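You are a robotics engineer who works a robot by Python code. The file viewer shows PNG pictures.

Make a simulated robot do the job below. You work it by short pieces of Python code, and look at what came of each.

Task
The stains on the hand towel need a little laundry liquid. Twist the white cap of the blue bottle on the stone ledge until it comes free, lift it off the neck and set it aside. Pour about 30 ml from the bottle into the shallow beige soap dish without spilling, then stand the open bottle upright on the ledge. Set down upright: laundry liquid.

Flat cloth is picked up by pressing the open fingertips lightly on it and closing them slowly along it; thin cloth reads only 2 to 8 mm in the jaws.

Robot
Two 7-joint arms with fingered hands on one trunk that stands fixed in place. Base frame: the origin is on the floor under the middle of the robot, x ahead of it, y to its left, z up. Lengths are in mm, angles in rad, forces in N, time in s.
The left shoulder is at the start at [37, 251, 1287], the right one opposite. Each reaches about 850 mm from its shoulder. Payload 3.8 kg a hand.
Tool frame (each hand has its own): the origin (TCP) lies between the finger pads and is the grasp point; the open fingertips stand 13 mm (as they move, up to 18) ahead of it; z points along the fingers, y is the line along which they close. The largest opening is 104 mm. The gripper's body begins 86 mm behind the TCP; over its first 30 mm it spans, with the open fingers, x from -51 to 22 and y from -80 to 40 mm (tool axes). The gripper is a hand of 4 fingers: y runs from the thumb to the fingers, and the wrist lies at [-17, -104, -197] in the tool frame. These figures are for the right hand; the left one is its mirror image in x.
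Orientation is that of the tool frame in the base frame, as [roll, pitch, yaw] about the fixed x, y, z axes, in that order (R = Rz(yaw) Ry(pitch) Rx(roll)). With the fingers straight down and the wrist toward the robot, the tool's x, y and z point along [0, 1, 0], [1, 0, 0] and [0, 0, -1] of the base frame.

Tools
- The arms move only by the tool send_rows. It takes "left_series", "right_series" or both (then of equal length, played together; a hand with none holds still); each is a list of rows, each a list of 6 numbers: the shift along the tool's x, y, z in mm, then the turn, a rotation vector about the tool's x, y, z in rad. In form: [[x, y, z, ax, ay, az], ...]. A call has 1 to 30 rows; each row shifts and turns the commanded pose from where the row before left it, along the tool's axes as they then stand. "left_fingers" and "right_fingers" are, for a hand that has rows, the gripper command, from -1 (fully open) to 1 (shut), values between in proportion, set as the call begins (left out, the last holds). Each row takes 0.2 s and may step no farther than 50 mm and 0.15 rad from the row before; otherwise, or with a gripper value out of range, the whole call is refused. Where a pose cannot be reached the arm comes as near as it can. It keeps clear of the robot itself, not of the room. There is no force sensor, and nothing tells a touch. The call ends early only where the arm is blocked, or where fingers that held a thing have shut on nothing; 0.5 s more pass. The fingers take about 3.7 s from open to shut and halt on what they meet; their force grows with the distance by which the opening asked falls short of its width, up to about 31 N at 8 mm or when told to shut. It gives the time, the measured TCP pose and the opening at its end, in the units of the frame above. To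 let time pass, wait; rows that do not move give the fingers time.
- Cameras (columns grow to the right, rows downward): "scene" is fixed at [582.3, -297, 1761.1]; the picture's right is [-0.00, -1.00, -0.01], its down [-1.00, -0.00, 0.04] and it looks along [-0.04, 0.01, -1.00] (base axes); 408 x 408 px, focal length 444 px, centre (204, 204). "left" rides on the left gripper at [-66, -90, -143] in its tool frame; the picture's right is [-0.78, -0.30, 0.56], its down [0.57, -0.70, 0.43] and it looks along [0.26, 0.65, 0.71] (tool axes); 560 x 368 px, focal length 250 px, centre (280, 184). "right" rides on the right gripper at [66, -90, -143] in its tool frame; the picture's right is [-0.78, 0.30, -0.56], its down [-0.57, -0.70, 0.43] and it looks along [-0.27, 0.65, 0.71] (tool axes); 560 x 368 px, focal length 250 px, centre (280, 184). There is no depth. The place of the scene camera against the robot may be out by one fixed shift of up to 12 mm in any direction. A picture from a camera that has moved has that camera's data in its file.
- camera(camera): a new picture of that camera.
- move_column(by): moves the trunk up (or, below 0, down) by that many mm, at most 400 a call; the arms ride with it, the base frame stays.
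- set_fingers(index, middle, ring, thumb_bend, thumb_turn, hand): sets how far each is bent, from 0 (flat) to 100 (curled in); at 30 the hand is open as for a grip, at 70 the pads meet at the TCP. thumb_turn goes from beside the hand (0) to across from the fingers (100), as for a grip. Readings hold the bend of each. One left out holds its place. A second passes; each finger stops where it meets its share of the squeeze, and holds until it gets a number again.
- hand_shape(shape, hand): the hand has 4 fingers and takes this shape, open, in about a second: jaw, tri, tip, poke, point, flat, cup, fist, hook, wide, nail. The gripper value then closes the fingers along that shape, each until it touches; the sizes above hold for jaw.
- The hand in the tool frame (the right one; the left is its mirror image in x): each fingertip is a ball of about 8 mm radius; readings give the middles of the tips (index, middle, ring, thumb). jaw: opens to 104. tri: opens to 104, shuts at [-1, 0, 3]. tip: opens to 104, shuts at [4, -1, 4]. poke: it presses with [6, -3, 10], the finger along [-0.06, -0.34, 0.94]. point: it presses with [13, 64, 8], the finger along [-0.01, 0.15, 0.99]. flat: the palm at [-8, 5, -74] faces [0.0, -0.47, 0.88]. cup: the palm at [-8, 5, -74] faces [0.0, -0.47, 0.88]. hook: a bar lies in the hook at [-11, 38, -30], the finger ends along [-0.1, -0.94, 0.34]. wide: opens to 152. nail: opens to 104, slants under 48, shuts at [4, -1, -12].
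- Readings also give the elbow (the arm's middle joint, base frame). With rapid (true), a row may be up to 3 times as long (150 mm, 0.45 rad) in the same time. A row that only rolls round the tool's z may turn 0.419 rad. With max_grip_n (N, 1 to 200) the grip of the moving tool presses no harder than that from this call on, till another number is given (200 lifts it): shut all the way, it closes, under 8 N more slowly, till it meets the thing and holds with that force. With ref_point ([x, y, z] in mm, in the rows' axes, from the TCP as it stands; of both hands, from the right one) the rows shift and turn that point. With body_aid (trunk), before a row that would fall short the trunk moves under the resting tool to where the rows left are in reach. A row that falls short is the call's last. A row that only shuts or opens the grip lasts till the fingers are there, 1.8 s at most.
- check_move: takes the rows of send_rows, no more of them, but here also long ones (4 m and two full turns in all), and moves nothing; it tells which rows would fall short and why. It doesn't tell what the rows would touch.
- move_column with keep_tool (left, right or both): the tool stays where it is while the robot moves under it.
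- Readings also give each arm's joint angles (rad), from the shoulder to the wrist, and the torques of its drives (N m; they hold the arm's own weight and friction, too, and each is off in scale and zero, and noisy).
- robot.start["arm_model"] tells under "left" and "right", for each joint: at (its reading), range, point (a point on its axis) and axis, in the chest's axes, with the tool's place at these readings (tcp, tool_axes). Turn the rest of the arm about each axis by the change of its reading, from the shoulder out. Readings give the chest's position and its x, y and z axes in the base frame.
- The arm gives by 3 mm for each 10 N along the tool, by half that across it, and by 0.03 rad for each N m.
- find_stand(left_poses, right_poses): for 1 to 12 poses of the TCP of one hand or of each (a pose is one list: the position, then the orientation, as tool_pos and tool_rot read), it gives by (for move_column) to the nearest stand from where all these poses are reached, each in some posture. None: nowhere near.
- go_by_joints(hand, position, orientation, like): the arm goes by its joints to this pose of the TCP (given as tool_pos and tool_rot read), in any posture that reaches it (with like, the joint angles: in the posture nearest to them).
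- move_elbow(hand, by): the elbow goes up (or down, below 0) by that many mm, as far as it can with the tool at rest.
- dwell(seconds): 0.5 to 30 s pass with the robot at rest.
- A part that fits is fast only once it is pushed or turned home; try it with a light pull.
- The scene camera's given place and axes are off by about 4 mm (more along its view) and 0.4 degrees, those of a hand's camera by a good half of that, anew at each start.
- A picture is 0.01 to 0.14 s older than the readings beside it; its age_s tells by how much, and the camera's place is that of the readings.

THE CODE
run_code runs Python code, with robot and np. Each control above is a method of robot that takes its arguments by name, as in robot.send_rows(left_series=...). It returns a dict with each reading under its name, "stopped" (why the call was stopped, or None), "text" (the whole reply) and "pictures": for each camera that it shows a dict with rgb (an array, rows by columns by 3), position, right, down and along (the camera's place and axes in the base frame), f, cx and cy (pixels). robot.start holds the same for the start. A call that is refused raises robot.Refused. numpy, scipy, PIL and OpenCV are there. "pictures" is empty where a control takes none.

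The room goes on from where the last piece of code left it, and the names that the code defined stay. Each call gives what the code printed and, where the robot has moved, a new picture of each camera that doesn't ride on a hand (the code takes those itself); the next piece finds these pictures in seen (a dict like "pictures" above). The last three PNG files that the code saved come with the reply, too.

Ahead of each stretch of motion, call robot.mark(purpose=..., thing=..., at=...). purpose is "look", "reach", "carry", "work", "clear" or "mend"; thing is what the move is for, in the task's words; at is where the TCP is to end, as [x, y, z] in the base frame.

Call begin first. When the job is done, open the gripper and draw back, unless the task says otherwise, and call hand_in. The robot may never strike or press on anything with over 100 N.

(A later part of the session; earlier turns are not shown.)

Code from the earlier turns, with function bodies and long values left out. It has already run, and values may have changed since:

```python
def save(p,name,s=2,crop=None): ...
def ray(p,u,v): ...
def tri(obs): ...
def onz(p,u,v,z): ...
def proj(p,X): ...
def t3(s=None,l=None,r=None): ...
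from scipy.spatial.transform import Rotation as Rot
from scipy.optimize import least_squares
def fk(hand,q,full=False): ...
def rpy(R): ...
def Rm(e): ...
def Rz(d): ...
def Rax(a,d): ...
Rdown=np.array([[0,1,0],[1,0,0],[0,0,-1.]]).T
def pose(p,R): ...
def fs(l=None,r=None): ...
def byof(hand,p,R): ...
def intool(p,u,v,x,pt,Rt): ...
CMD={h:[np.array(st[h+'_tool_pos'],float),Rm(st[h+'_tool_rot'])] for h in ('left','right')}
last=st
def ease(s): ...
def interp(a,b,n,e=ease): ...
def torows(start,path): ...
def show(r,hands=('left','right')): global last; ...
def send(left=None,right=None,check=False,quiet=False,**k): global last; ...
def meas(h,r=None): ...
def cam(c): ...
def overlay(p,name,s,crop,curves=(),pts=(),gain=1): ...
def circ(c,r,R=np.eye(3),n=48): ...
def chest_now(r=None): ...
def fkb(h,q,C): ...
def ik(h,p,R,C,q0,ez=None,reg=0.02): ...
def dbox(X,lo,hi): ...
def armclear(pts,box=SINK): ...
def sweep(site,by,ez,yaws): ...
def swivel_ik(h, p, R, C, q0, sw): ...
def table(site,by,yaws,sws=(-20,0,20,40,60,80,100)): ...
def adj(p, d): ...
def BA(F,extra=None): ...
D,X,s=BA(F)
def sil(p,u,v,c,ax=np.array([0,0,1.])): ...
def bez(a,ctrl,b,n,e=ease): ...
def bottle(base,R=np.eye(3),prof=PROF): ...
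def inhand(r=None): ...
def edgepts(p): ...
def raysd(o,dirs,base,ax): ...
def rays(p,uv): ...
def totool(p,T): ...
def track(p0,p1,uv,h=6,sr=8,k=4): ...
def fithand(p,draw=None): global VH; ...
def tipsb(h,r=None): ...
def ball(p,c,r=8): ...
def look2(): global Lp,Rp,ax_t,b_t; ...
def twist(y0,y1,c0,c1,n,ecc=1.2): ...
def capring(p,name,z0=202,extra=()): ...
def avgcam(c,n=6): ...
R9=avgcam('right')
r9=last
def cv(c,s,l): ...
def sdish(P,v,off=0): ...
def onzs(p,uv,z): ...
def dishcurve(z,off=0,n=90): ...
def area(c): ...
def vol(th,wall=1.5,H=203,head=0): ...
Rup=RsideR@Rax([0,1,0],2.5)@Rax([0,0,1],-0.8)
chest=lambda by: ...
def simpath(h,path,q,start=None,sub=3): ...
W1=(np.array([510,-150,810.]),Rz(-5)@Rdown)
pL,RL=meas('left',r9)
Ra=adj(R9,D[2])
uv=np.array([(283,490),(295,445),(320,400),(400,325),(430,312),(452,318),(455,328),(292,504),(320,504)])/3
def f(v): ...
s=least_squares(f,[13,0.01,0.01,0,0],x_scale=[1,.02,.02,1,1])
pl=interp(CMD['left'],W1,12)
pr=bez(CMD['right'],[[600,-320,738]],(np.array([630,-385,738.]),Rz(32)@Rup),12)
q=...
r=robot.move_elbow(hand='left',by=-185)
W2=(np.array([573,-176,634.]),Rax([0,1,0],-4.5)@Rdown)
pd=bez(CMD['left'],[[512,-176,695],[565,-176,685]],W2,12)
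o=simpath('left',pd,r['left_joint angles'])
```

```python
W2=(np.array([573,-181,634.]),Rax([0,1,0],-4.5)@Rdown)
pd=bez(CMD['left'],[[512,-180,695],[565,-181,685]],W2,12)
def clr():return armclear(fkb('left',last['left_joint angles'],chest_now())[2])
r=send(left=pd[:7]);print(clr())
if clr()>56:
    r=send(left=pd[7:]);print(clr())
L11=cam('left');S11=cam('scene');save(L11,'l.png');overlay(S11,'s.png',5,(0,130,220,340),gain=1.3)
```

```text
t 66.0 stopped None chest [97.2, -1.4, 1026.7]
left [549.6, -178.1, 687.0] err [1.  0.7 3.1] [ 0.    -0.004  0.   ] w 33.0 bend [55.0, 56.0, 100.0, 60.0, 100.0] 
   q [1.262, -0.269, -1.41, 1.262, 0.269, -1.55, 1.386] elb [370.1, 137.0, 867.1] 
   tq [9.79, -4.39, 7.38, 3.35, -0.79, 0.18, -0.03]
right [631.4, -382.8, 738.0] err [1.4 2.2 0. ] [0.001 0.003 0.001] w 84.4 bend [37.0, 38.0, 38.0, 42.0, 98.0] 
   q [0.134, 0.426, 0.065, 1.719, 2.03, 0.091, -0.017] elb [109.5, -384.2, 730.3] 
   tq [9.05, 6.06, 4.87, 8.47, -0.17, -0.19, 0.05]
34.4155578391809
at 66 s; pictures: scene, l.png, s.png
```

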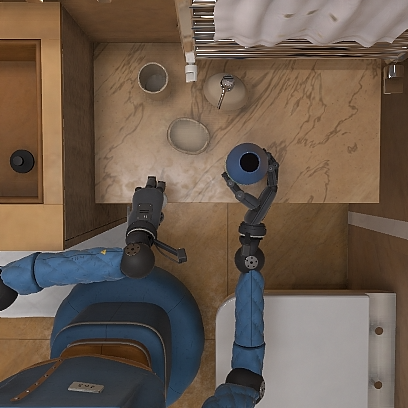

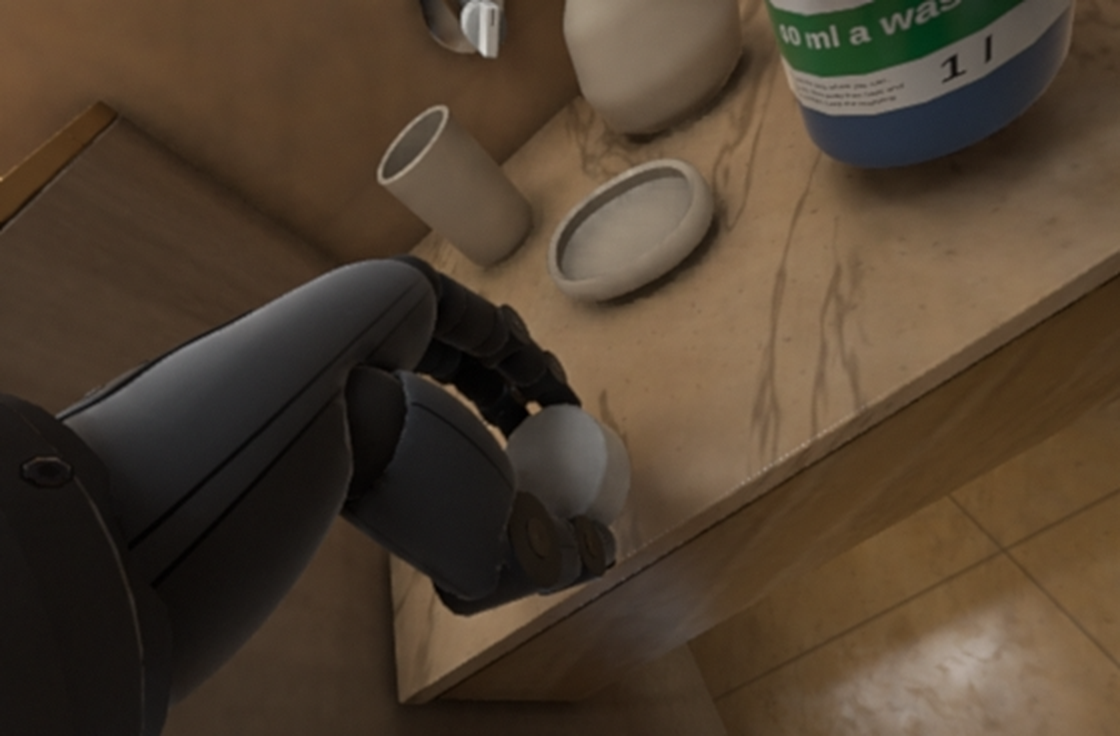

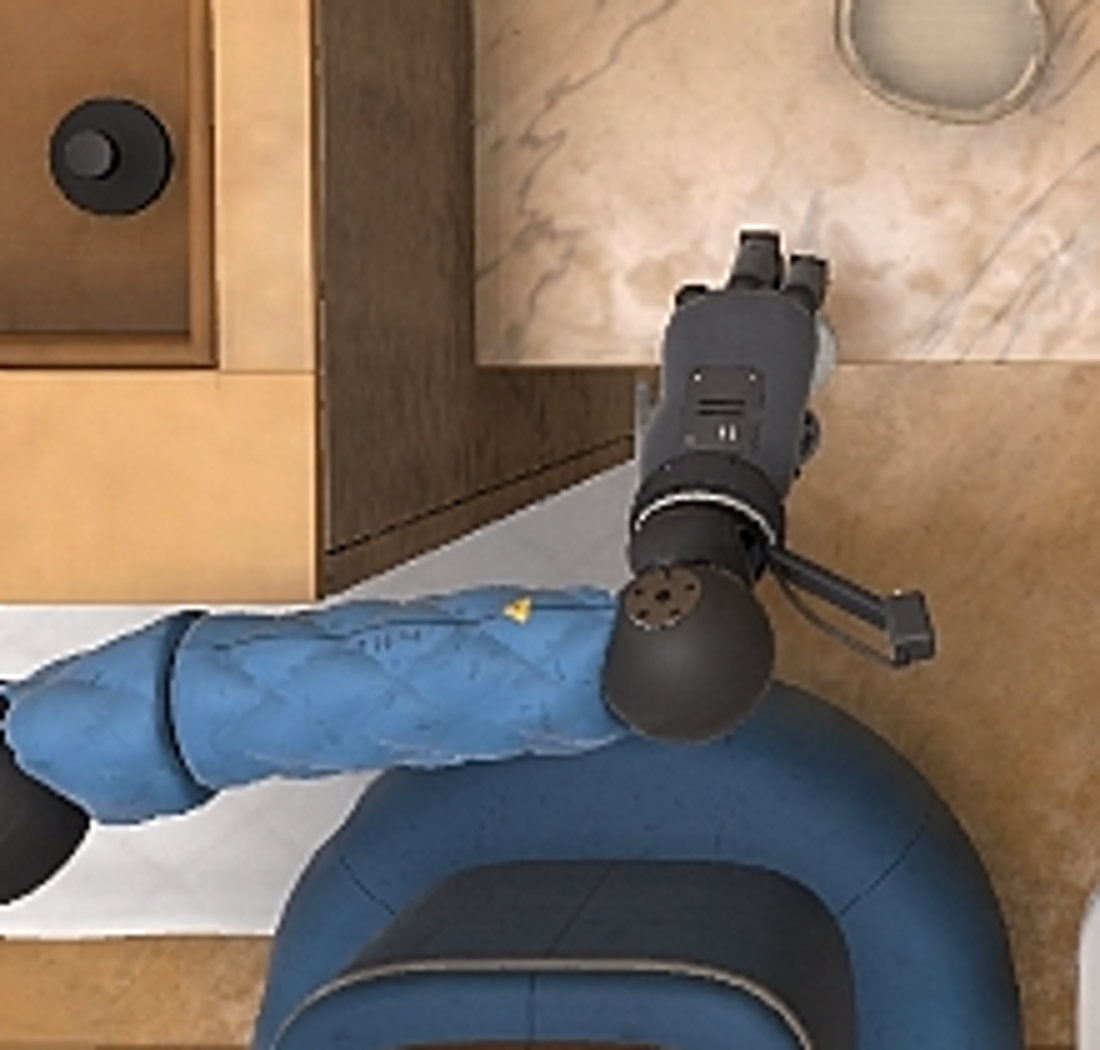

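```python
def ikq2(p,R,q2,q0):
    C=chest_now()
    def f(q):
        a,B,pts=fkb('left',q,C);return list(a-p)+list(300*Rot.from_matrix(B@R.T).as_rotvec())+[100*(q[1]-q2)]
    s=least_squares(f,q0);return s.x,np.linalg.norm(s.fun),fkb('left',s.x,C)[2]
for tilt in (4.5,8,12):
  for y in (-110,-130,-150,-170):
    o=[]
    for q2 in (-0.37,-0.32,-0.27,-0.22):
        q,e,pts=ikq2(np.array([570,y,628.]),Rax([0,1,0],-tilt)@Rz(5)@Rdown,q2,[0.9,-0.37,-1.0,1.1,-0.3,-1.38,1.1]);o.append('%d/%d%s'%(armclear(pts),pts[3][2],'' if e<.3 else 'x'))
    print(tilt,y,o)
q=np.array(last['left_joint angles'])
for ez in (850,830,815,805):
    q,e,pts=ik('left',*CMD['left'],chest_now(),q,ez);print(ez,q.round(2),round(e,1),pts[3].round(),armclear(pts).round())
```

```text
4.5 -110 ['63/762', '57/764', '51/769', '43/777']
4.5 -130 ['68/774', '59/779', '50/788', '38/806']
4.5 -150 ['67/791', '55/802', '39/825', '23/861x']
4.5 -170 ['57/820', '31/867x', '30/866x', '29/865x']
8 -110 ['72/756', '67/758', '60/762', '53/769']
8 -130 ['77/767', '69/771', '60/780', '48/795']
8 -150 ['77/783', '65/792', '50/812', '31/853x']
8 -170 ['68/809', '44/845', '37/857x', '37/857x']
12 -110 ['81/751', '77/751', '71/754', '64/761']
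12 -130 ['87/760', '80/764', '71/771', '61/785']
12 -150 ['88/775', '77/783', '62/801', '41/843x']
12 -170 ['80/799', '58/827', '47/848x', '46/847x']
850 [ 1.19 -0.29 -1.33  1.23  0.17 -1.55  1.31] 0.0 [360. 130. 850.] 41.0
830 [ 1.08 -0.33 -1.2   1.23  0.02 -1.56  1.19] 0.0 [340. 121. 830.] 54.0
815 [ 0.98 -0.37 -1.08  1.23 -0.13 -1.56  1.09] 0.0 [319. 110. 815.] 66.0
805 [ 0.92 -0.4  -1.01  1.23 -0.22 -1.54  1.02] 0.0 [305. 102. 808.] 75.0
at 66 s; pictures: none, as the robot has not moved
```

```python
robot.mark(purpose='carry',thing='white cap',at=[572,-125,627])
r=robot.move_elbow(hand='left',by=-52);show(r,['left']);print(clr())
W2=(np.array([572,-125,635.]),Rax([0,1,0],-8)@Rz(5)@Rdown)
pd=bez(CMD['left'],[[560,-130,672]],W2,8)
if clr()>54:
    r=send(left=pd[:4]);print(clr())
    if clr()>52:
        r=send(left=pd[4:]);print(clr())
L11=cam('left');S11=cam('scene');save(L11,'l.png');overlay(S11,'s.png',5,(0,130,220,340),gain=1.3);R11=cam('right');save(R11,'r.png')
```

```text
t 67.2 stopped None chest [97.2, -1.4, 1026.8]
left [549.3, -178.0, 686.7] err [0.7 0.8 2.8] [-0.003 -0.001 -0.003] w 33.0 bend [55.0, 56.0, 100.0, 60.0, 100.0] 
   q [0.997, -0.349, -1.103, 1.262, -0.101, -1.574, 1.101] elb [321.6, 113.4, 815.4] 
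   tq [9.6, -7.35, 3.56, 4.52, -0.65, 0.4, -0.02]
63.47083013727348
t 68.5 stopped None chest [97.6, -1.4, 1026.2]
left [559.2, -140.7, 667.6] err [-0.9  0.3  1.9] [ 0.002  0.003 -0.   ] w 33.0 bend [55.0, 56.0, 100.0, 60.0, 100.0] 
   q [1.077, -0.199, -1.264, 1.351, 0.016, -1.58, 1.292] elb [346.7, 156.4, 820.9] 
   tq [10.13, -5.34, 6.08, 4.14, -0.66, 0.17, -0.05]
right [631.7, -383.2, 737.5] err [ 1.7  1.8 -0.5] [ 0.001  0.006 -0.002] w 84.7 bend [37.0, 37.0, 37.0, 42.0, 99.0] 
   q [0.134, 0.428, 0.065, 1.719, 2.03, 0.093, -0.017] elb [107.5, -388.1, 728.2] 
   tq [8.72, 6.91, 4.35, 9.16, -0.03, -0.02, 0.1]
40.727505708286785
at 69 s; pictures: scene, l.png, s.png, r.png
```

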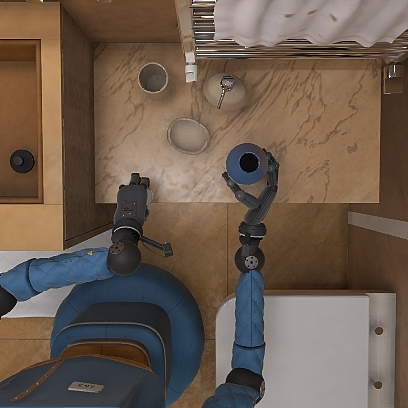

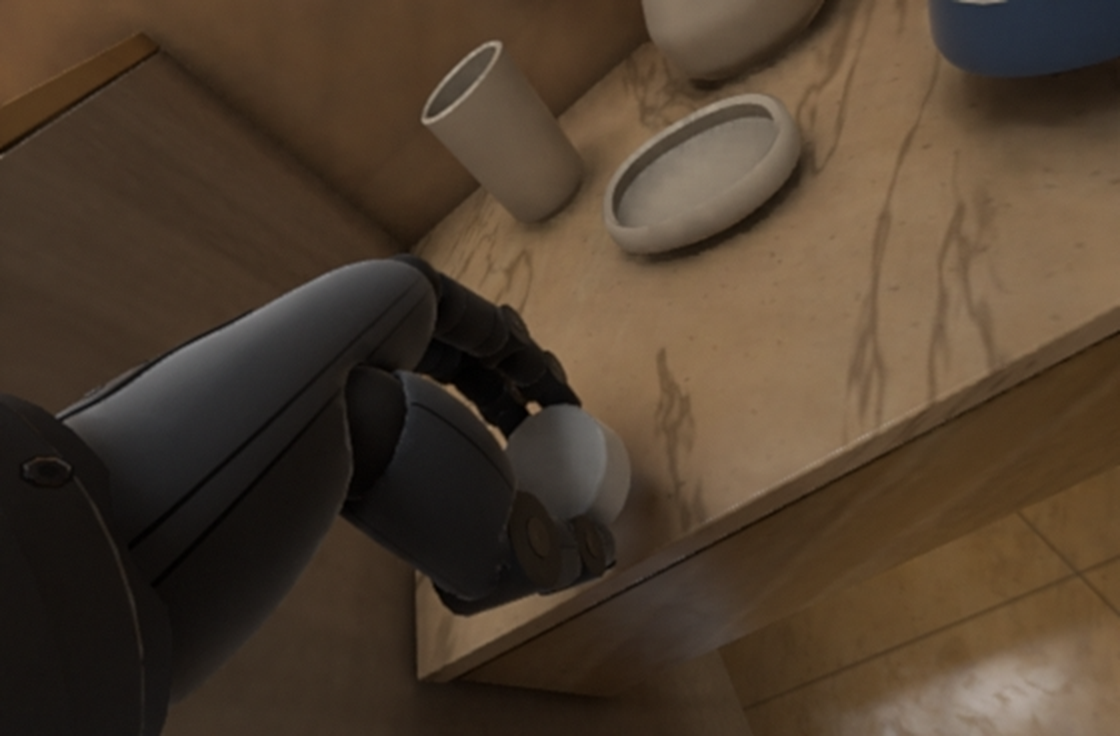

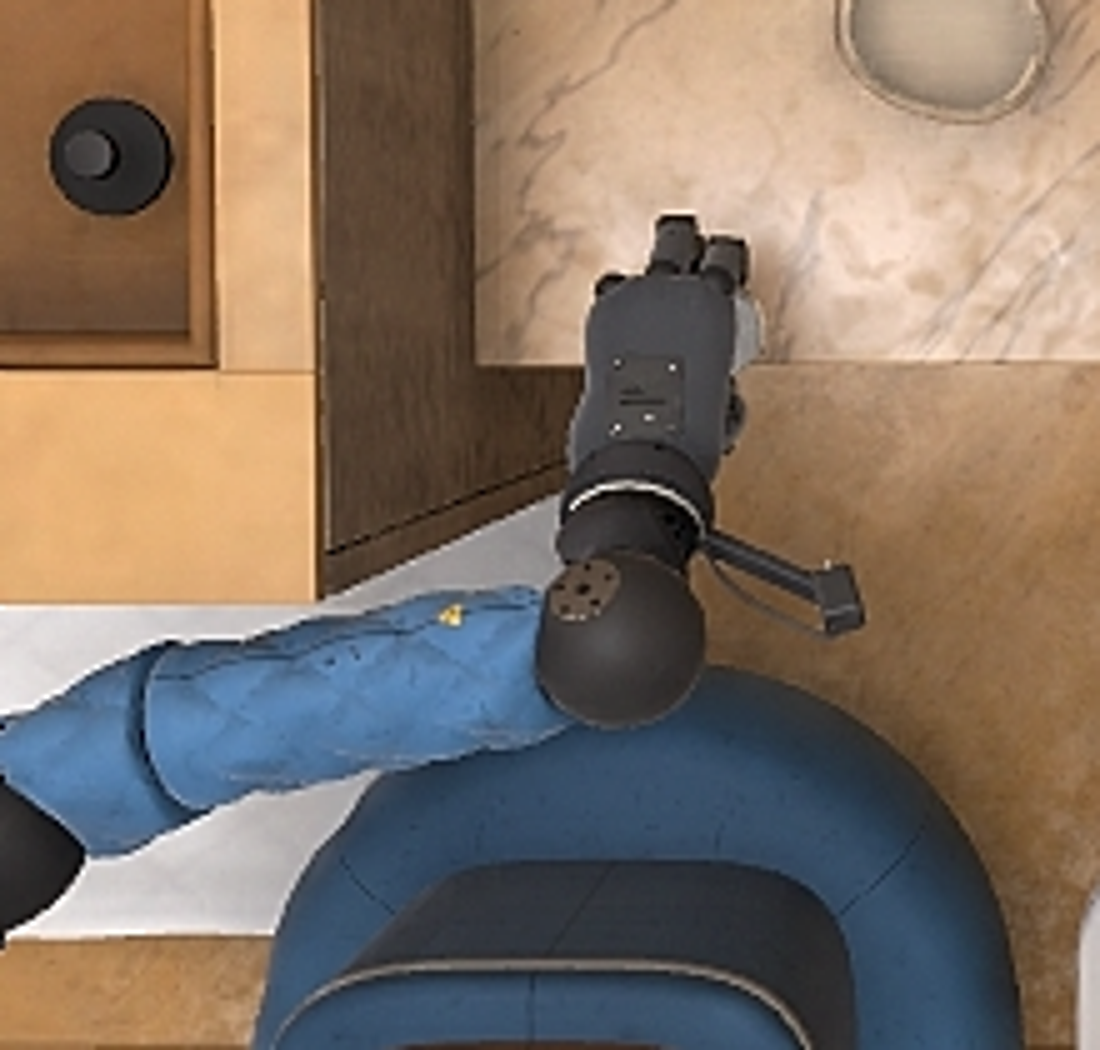

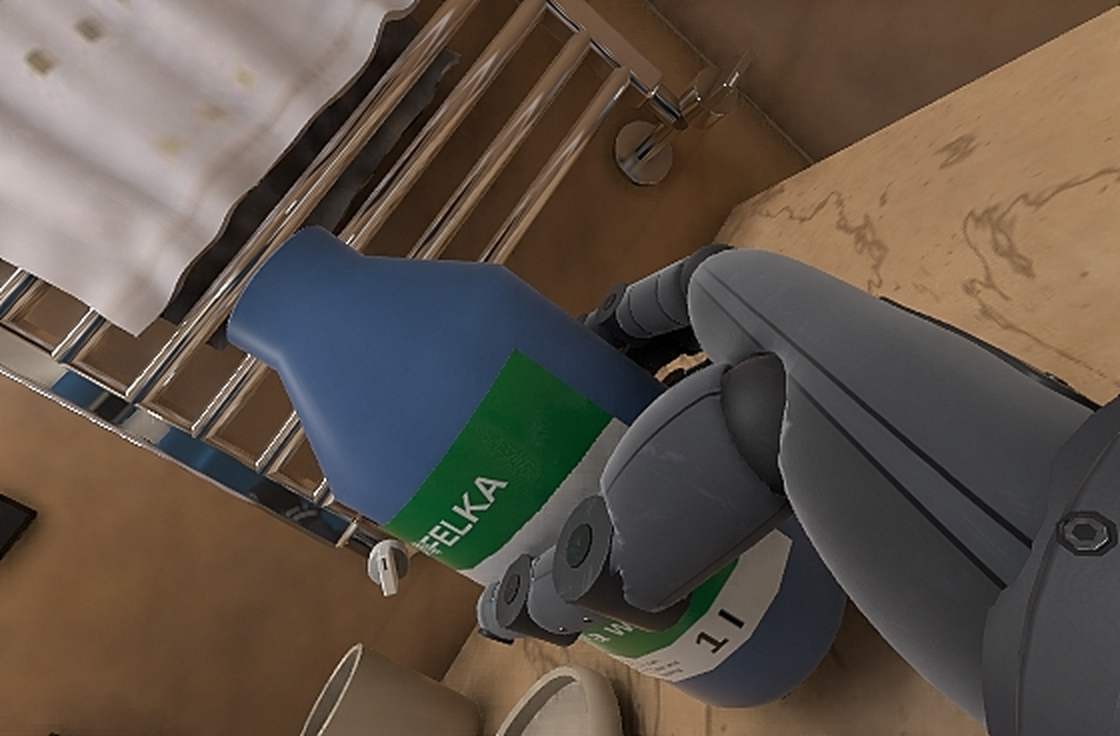

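```python
qa=np.array([0.997, -0.349, -1.103, 1.262, -0.101, -1.574, 1.101]);sa=fkb('left',qa,chest_now())
print(sa[0]-[549.3,-178,686.7])
qb=np.array(last['left_joint angles']);sb=fkb('left',qb,chest_now());off=sb[0]-CMD['left'][0];print(off)
print(simpath('left',interp(sa[:2],sb[:2],4),qa,sa[:2])[-1][0].round(3),qb)
for tilt in (8,10):
  for y in (-125,-135):
    Wf=(np.array([572,y,627.])+off,Rax([0,1,0],-tilt)@Rz(5)@Rdown)
    q0,e,pts=ikq2(sb[0],sb[1],-0.37,qb);o=simpath('left',interp(sb[:2],Wf,4),q0,sb[:2])
    print(tilt,y,pts[3].round(),armclear(pts).round(),o[-1][0].round(2),armclear(o[-1][2]).round(),[(q2,int(armclear(ikq2(*Wf,q2,q0)[2]))) for q2 in (-.3,-.25,-.2)])
```

```text
[-1.83786517  2.04036176  0.72177598]
[-1.74933975  2.61939601  3.18647314]
[ 0.951 -0.248 -1.116  1.351 -0.152 -1.57   1.15 ] [ 1.077 -0.199 -1.264  1.351  0.016 -1.58   1.292]
8 -125 [272. 113. 775.] 76.0 [ 0.72 -0.33 -0.89  1.28 -0.49 -1.4   1.03] 70.0 [(-0.3, 66), (-0.25, 57), (-0.2, 47)]
8 -135 [272. 113. 775.] 76.0 [ 0.73 -0.35 -0.9   1.24 -0.5  -1.39  1.05] 75.0 [(-0.3, 65), (-0.25, 55), (-0.2, 40)]
10 -125 [272. 113. 775.] 76.0 [ 0.71 -0.32 -0.91  1.29 -0.52 -1.38  1.05] 74.0 [(-0.3, 71), (-0.25, 63), (-0.2, 53)]
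10 -135 [272. 113. 775.] 76.0 [ 0.72 -0.34 -0.92  1.25 -0.53 -1.38  1.07] 79.0 [(-0.3, 71), (-0.25, 61), (-0.2, 47)]
at 69 s; pictures: none, as the robot has not moved
```

```python
r=robot.move_elbow(hand='left',by=-48);show(r,['left']);print(clr())
W2=(np.array([573,-131,624.6]),Rax([0,1,0],-8)@Rz(5)@Rdown)
if clr()>66:
    r=send(left=bez(CMD['left'],[[572,-132,645]],W2,4));print(clr(),r['left_fingertips'])
L12=cam('left');S12=cam('scene');overlay(L12,'l.png',4,(180,140,420,368),gain=1.6);overlay(S12,'s.png',5,(0,130,220,340),gain=1.3);overlay(L11,'a.png',4,(180,140,420,368),gain=1.6)
```

```text
t 69.7 stopped None chest [97.3, -1.3, 1026.3]
left [559.2, -139.5, 667.8] err [-0.9  1.5  2.1] [ 0.001 -0.002  0.001] w 33.0 bend [55.0, 56.0, 100.0, 60.0, 100.0] 
   q [0.86, -0.293, -1.011, 1.354, -0.278, -1.546, 1.047] elb [297.1, 134.1, 785.8] 
   tq [9.19, -7.5, 2.53, 4.55, -0.7, 0.42, -0.01]
63.370628406449164
at 70 s; pictures: scene, l.png, s.png, a.png
```

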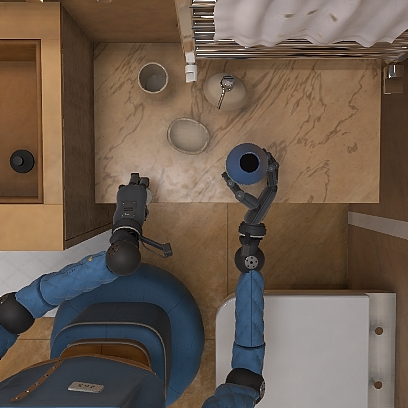

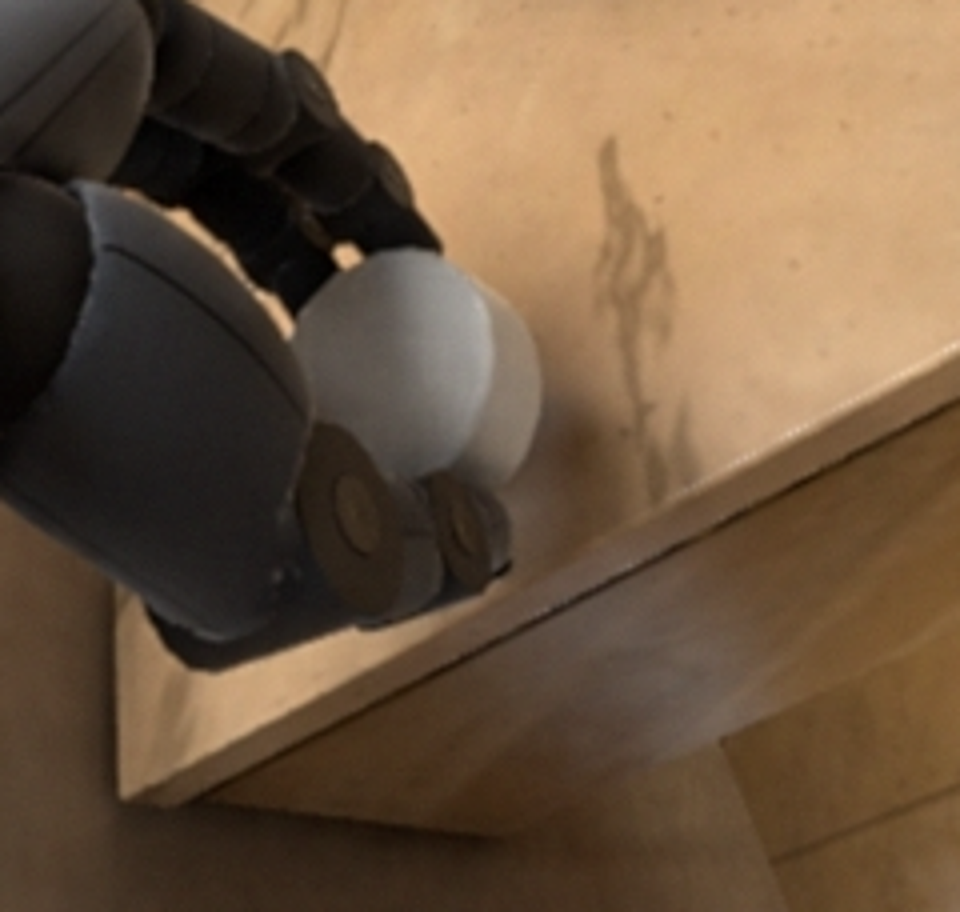

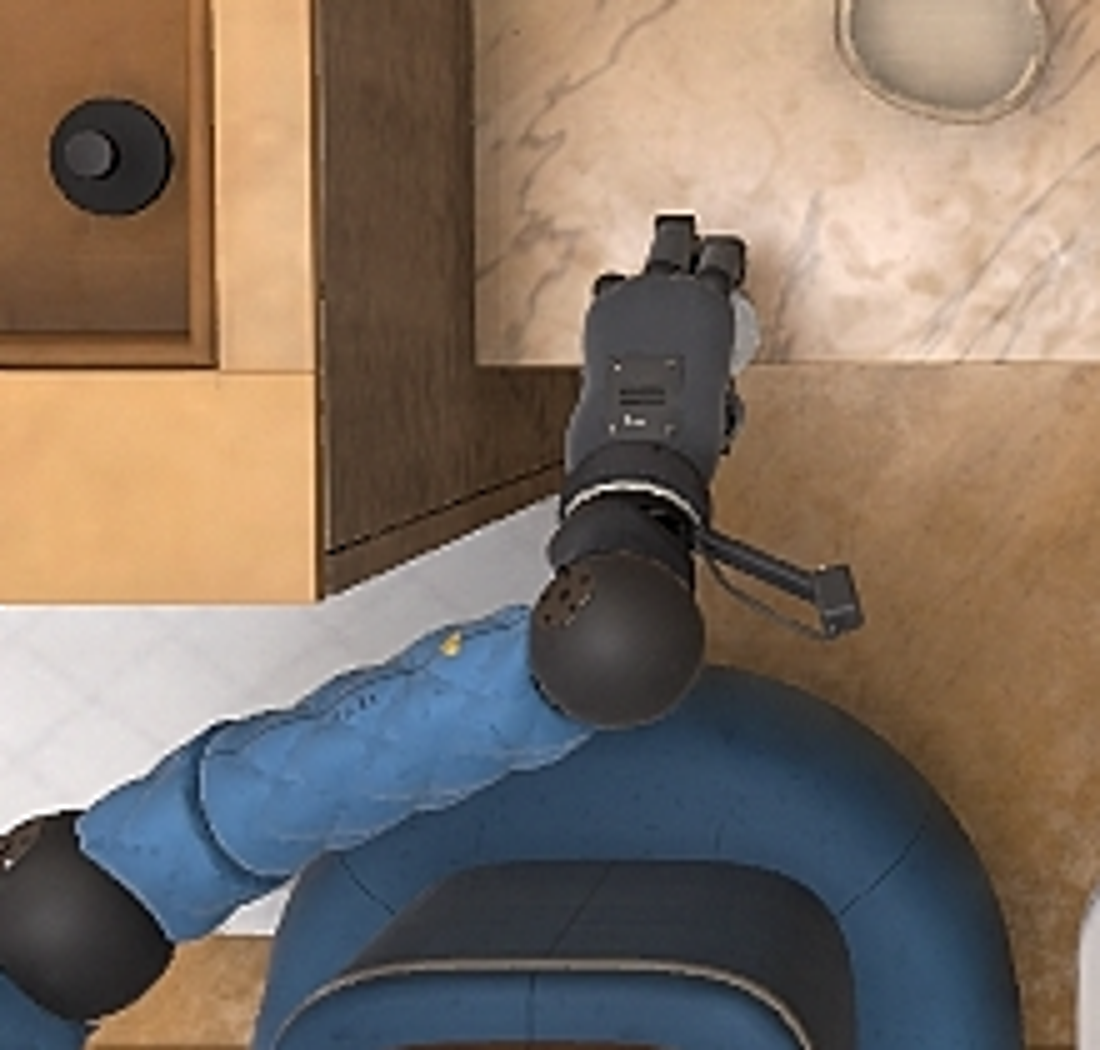

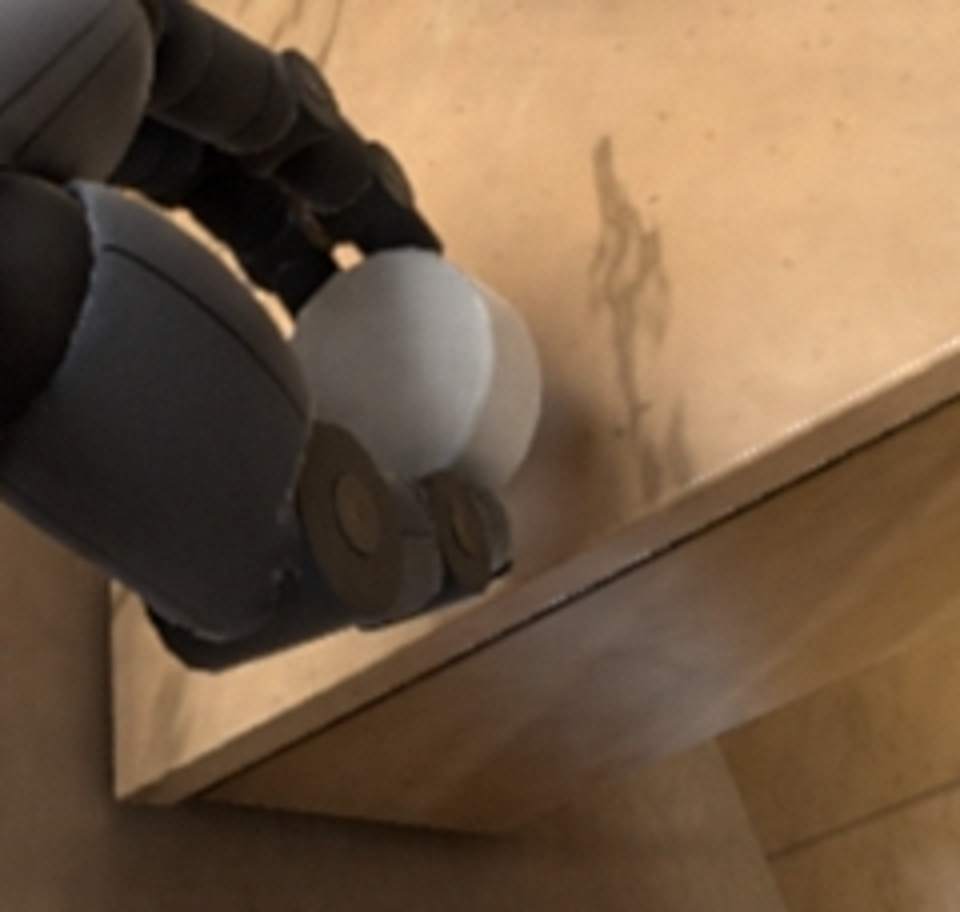

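```python
W2=(np.array([573,-127,624.8]),Rax([0,1,0],-9)@Rz(5)@Rdown)
r=send(left=bez(CMD['left'],[[571,-129,645]],W2,4,e=lambda s:1-(1-s)**1.5));print(clr(),r['left_fingertips'])
L12=cam('left');S12=cam('scene');overlay(L12,'l.png',4,(180,140,420,368),gain=1.6);overlay(S12,'s.png',5,(0,130,220,340),gain=1.3)
```

```text
t 71.0 stopped None chest [97.7, -1.9, 1028.0]
left [573.6, -127.4, 632.2] err [ 0.6 -0.4  7.4] [-0.003  0.001 -0.   ] w 32.7 bend [55.0, 56.0, 100.0, 60.0, 100.0] 
   q [0.935, -0.213, -1.182, 1.274, -0.209, -1.475, 1.286] elb [318.1, 156.6, 789.7] 
   tq [6.79, -3.32, 3.11, 2.21, -0.1, -0.19, -0.15]
right [631.2, -382.8, 737.8] err [ 1.2  2.2 -0.2] [0.001 0.003 0.   ] w 84.8 bend [37.0, 38.0, 37.0, 42.0, 98.0] 
   q [0.136, 0.424, 0.065, 1.716, 2.028, 0.089, -0.017] elb [109.3, -383.1, 729.7] 
   tq [9.7, 6.12, 4.69, 8.52, -0.11, -0.15, 0.06]
50.21041862672837 [[-9.5, 26.9, 4.4], [10.9, 26.0, 4.2], [30.1, -6.0, -64.0], [0.1, -27.7, 3.1]]
at 71 s; pictures: scene, l.png, s.png
```

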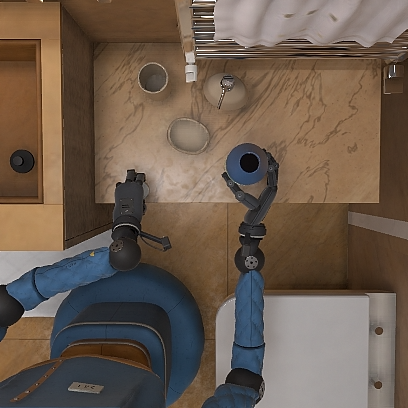

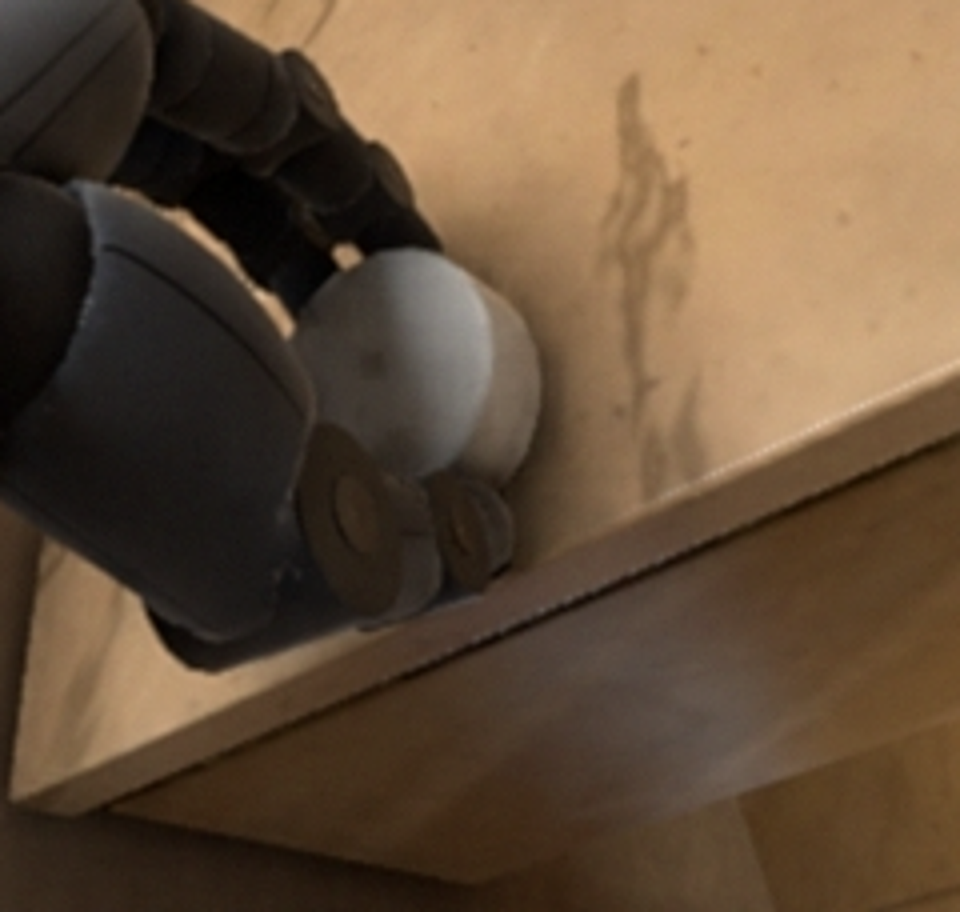

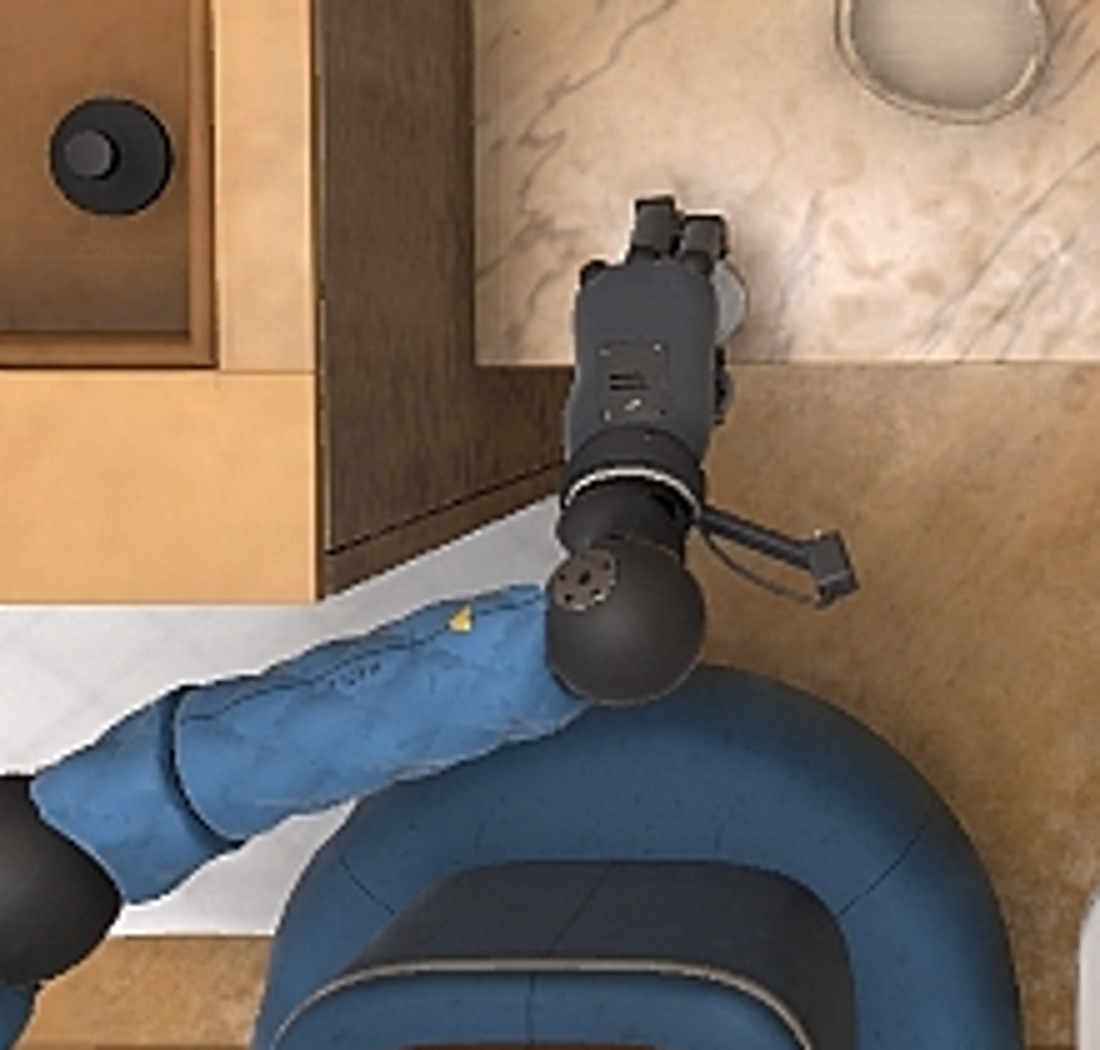

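```python
W3=(np.array([515,-138,685.]),Rax([0,1,0],-4)@Rz(-6)@Rdown)
robot.mark(purpose='clear',thing='white cap',at=list(W3[0]))
r=send(left=[(CMD['left'][0]+[0,0,3.5],CMD['left'][1])],left_fingers=-0.45);print(clr())
L13=cam('left');overlay(L13,'l.png',4,(180,140,420,368),gain=1.6)
```

```text
t 71.7 stopped None chest [97.1, -1.5, 1027.1]
left [572.9, -126.1, 632.1] err [-0.1  0.9  3.8] [-0.    -0.     0.001] w 42.5 bend [53.0, 53.0, 100.0, 53.0, 100.0] 
   q [0.955, -0.202, -1.21, 1.278, -0.183, -1.484, 1.309] elb [321.4, 160.9, 792.4] 
   tq [8.22, -5.54, 3.58, 3.6, -0.49, 0.19, -0.04]
right [631.6, -382.8, 737.5] err [ 1.6  2.2 -0.5] [0.001 0.003 0.   ] w 84.3 bend [37.0, 38.0, 37.0, 42.0, 98.0] 
   q [0.136, 0.422, 0.066, 1.716, 2.026, 0.086, -0.017] elb [108.0, -382.0, 729.3] 
   tq [9.81, 6.31, 4.87, 8.63, -0.16, -0.18, 0.02]
48.58871657771213
at 72 s; pictures: scene, l.png
```

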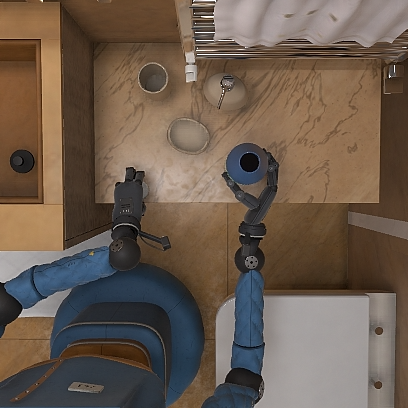

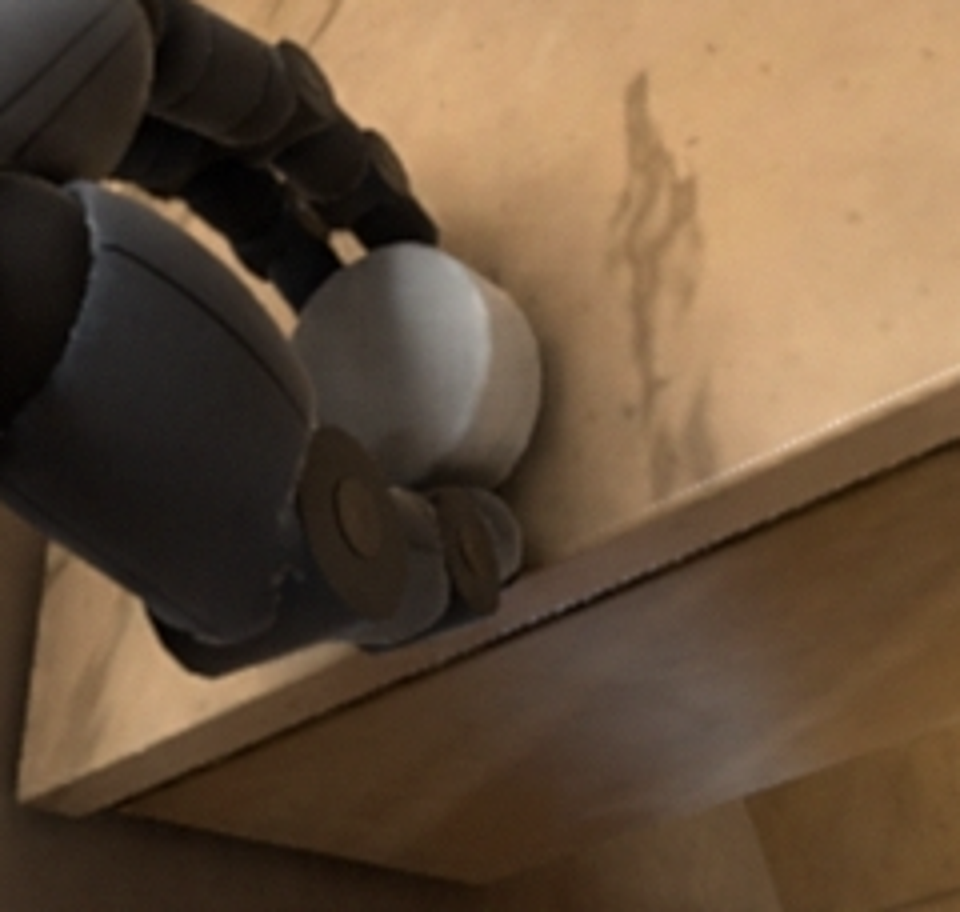

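```python
a=CMD['left'];W3=(np.array([512,-138,688.]),Rax([0,1,0],-7)@Rz(-6)@Rdown)
path=[(a[0]+[0,0,1],a[1])]+bez(a,[a[0]+[0,0,35],a[0]+[-5,0,58]],W3,7)
r=send(left=path);print(clr())
L13=avgcam('left');save(L13,'l.png');S13=avgcam('scene');overlay(S13,'s.png',5,(0,100,300,340),gain=1.3)
R13=cam('right');b_t,ax_t=fithand(R13)
```

```text
t 74.2 stopped None chest [97.3, -1.4, 1026.8]
left [511.1, -137.7, 688.2] err [-0.9  0.3  0.2] [ 0.001 -0.003  0.006] w 75.4 bend [41.0, 41.0, 95.0, 41.0, 99.0] 
   q [1.257, -0.099, -1.517, 1.602, 0.232, -1.653, 1.47] elb [381.5, 189.0, 855.3] 
   tq [9.28, -4.36, 8.57, 2.62, -0.72, 0.13, -0.06]
right [631.7, -382.9, 737.4] err [ 1.7  2.1 -0.6] [0.001 0.003 0.   ] w 84.8 bend [37.0, 38.0, 37.0, 42.0, 98.0] 
   q [0.136, 0.422, 0.066, 1.716, 2.026, 0.087, -0.017] elb [108.1, -383.4, 727.4] 
   tq [9.28, 6.94, 4.47, 8.85, -0.07, -0.06, 0.06]
48.876585645171645
in hand base [-96.1  -1.1  -3.9] axis deg (y,z) [1.09 2.42] spin 0.0 top [124.7   3.1   5.4] n 138 5 rms 0.16
at 74 s; pictures: scene, l.png, s.png
```

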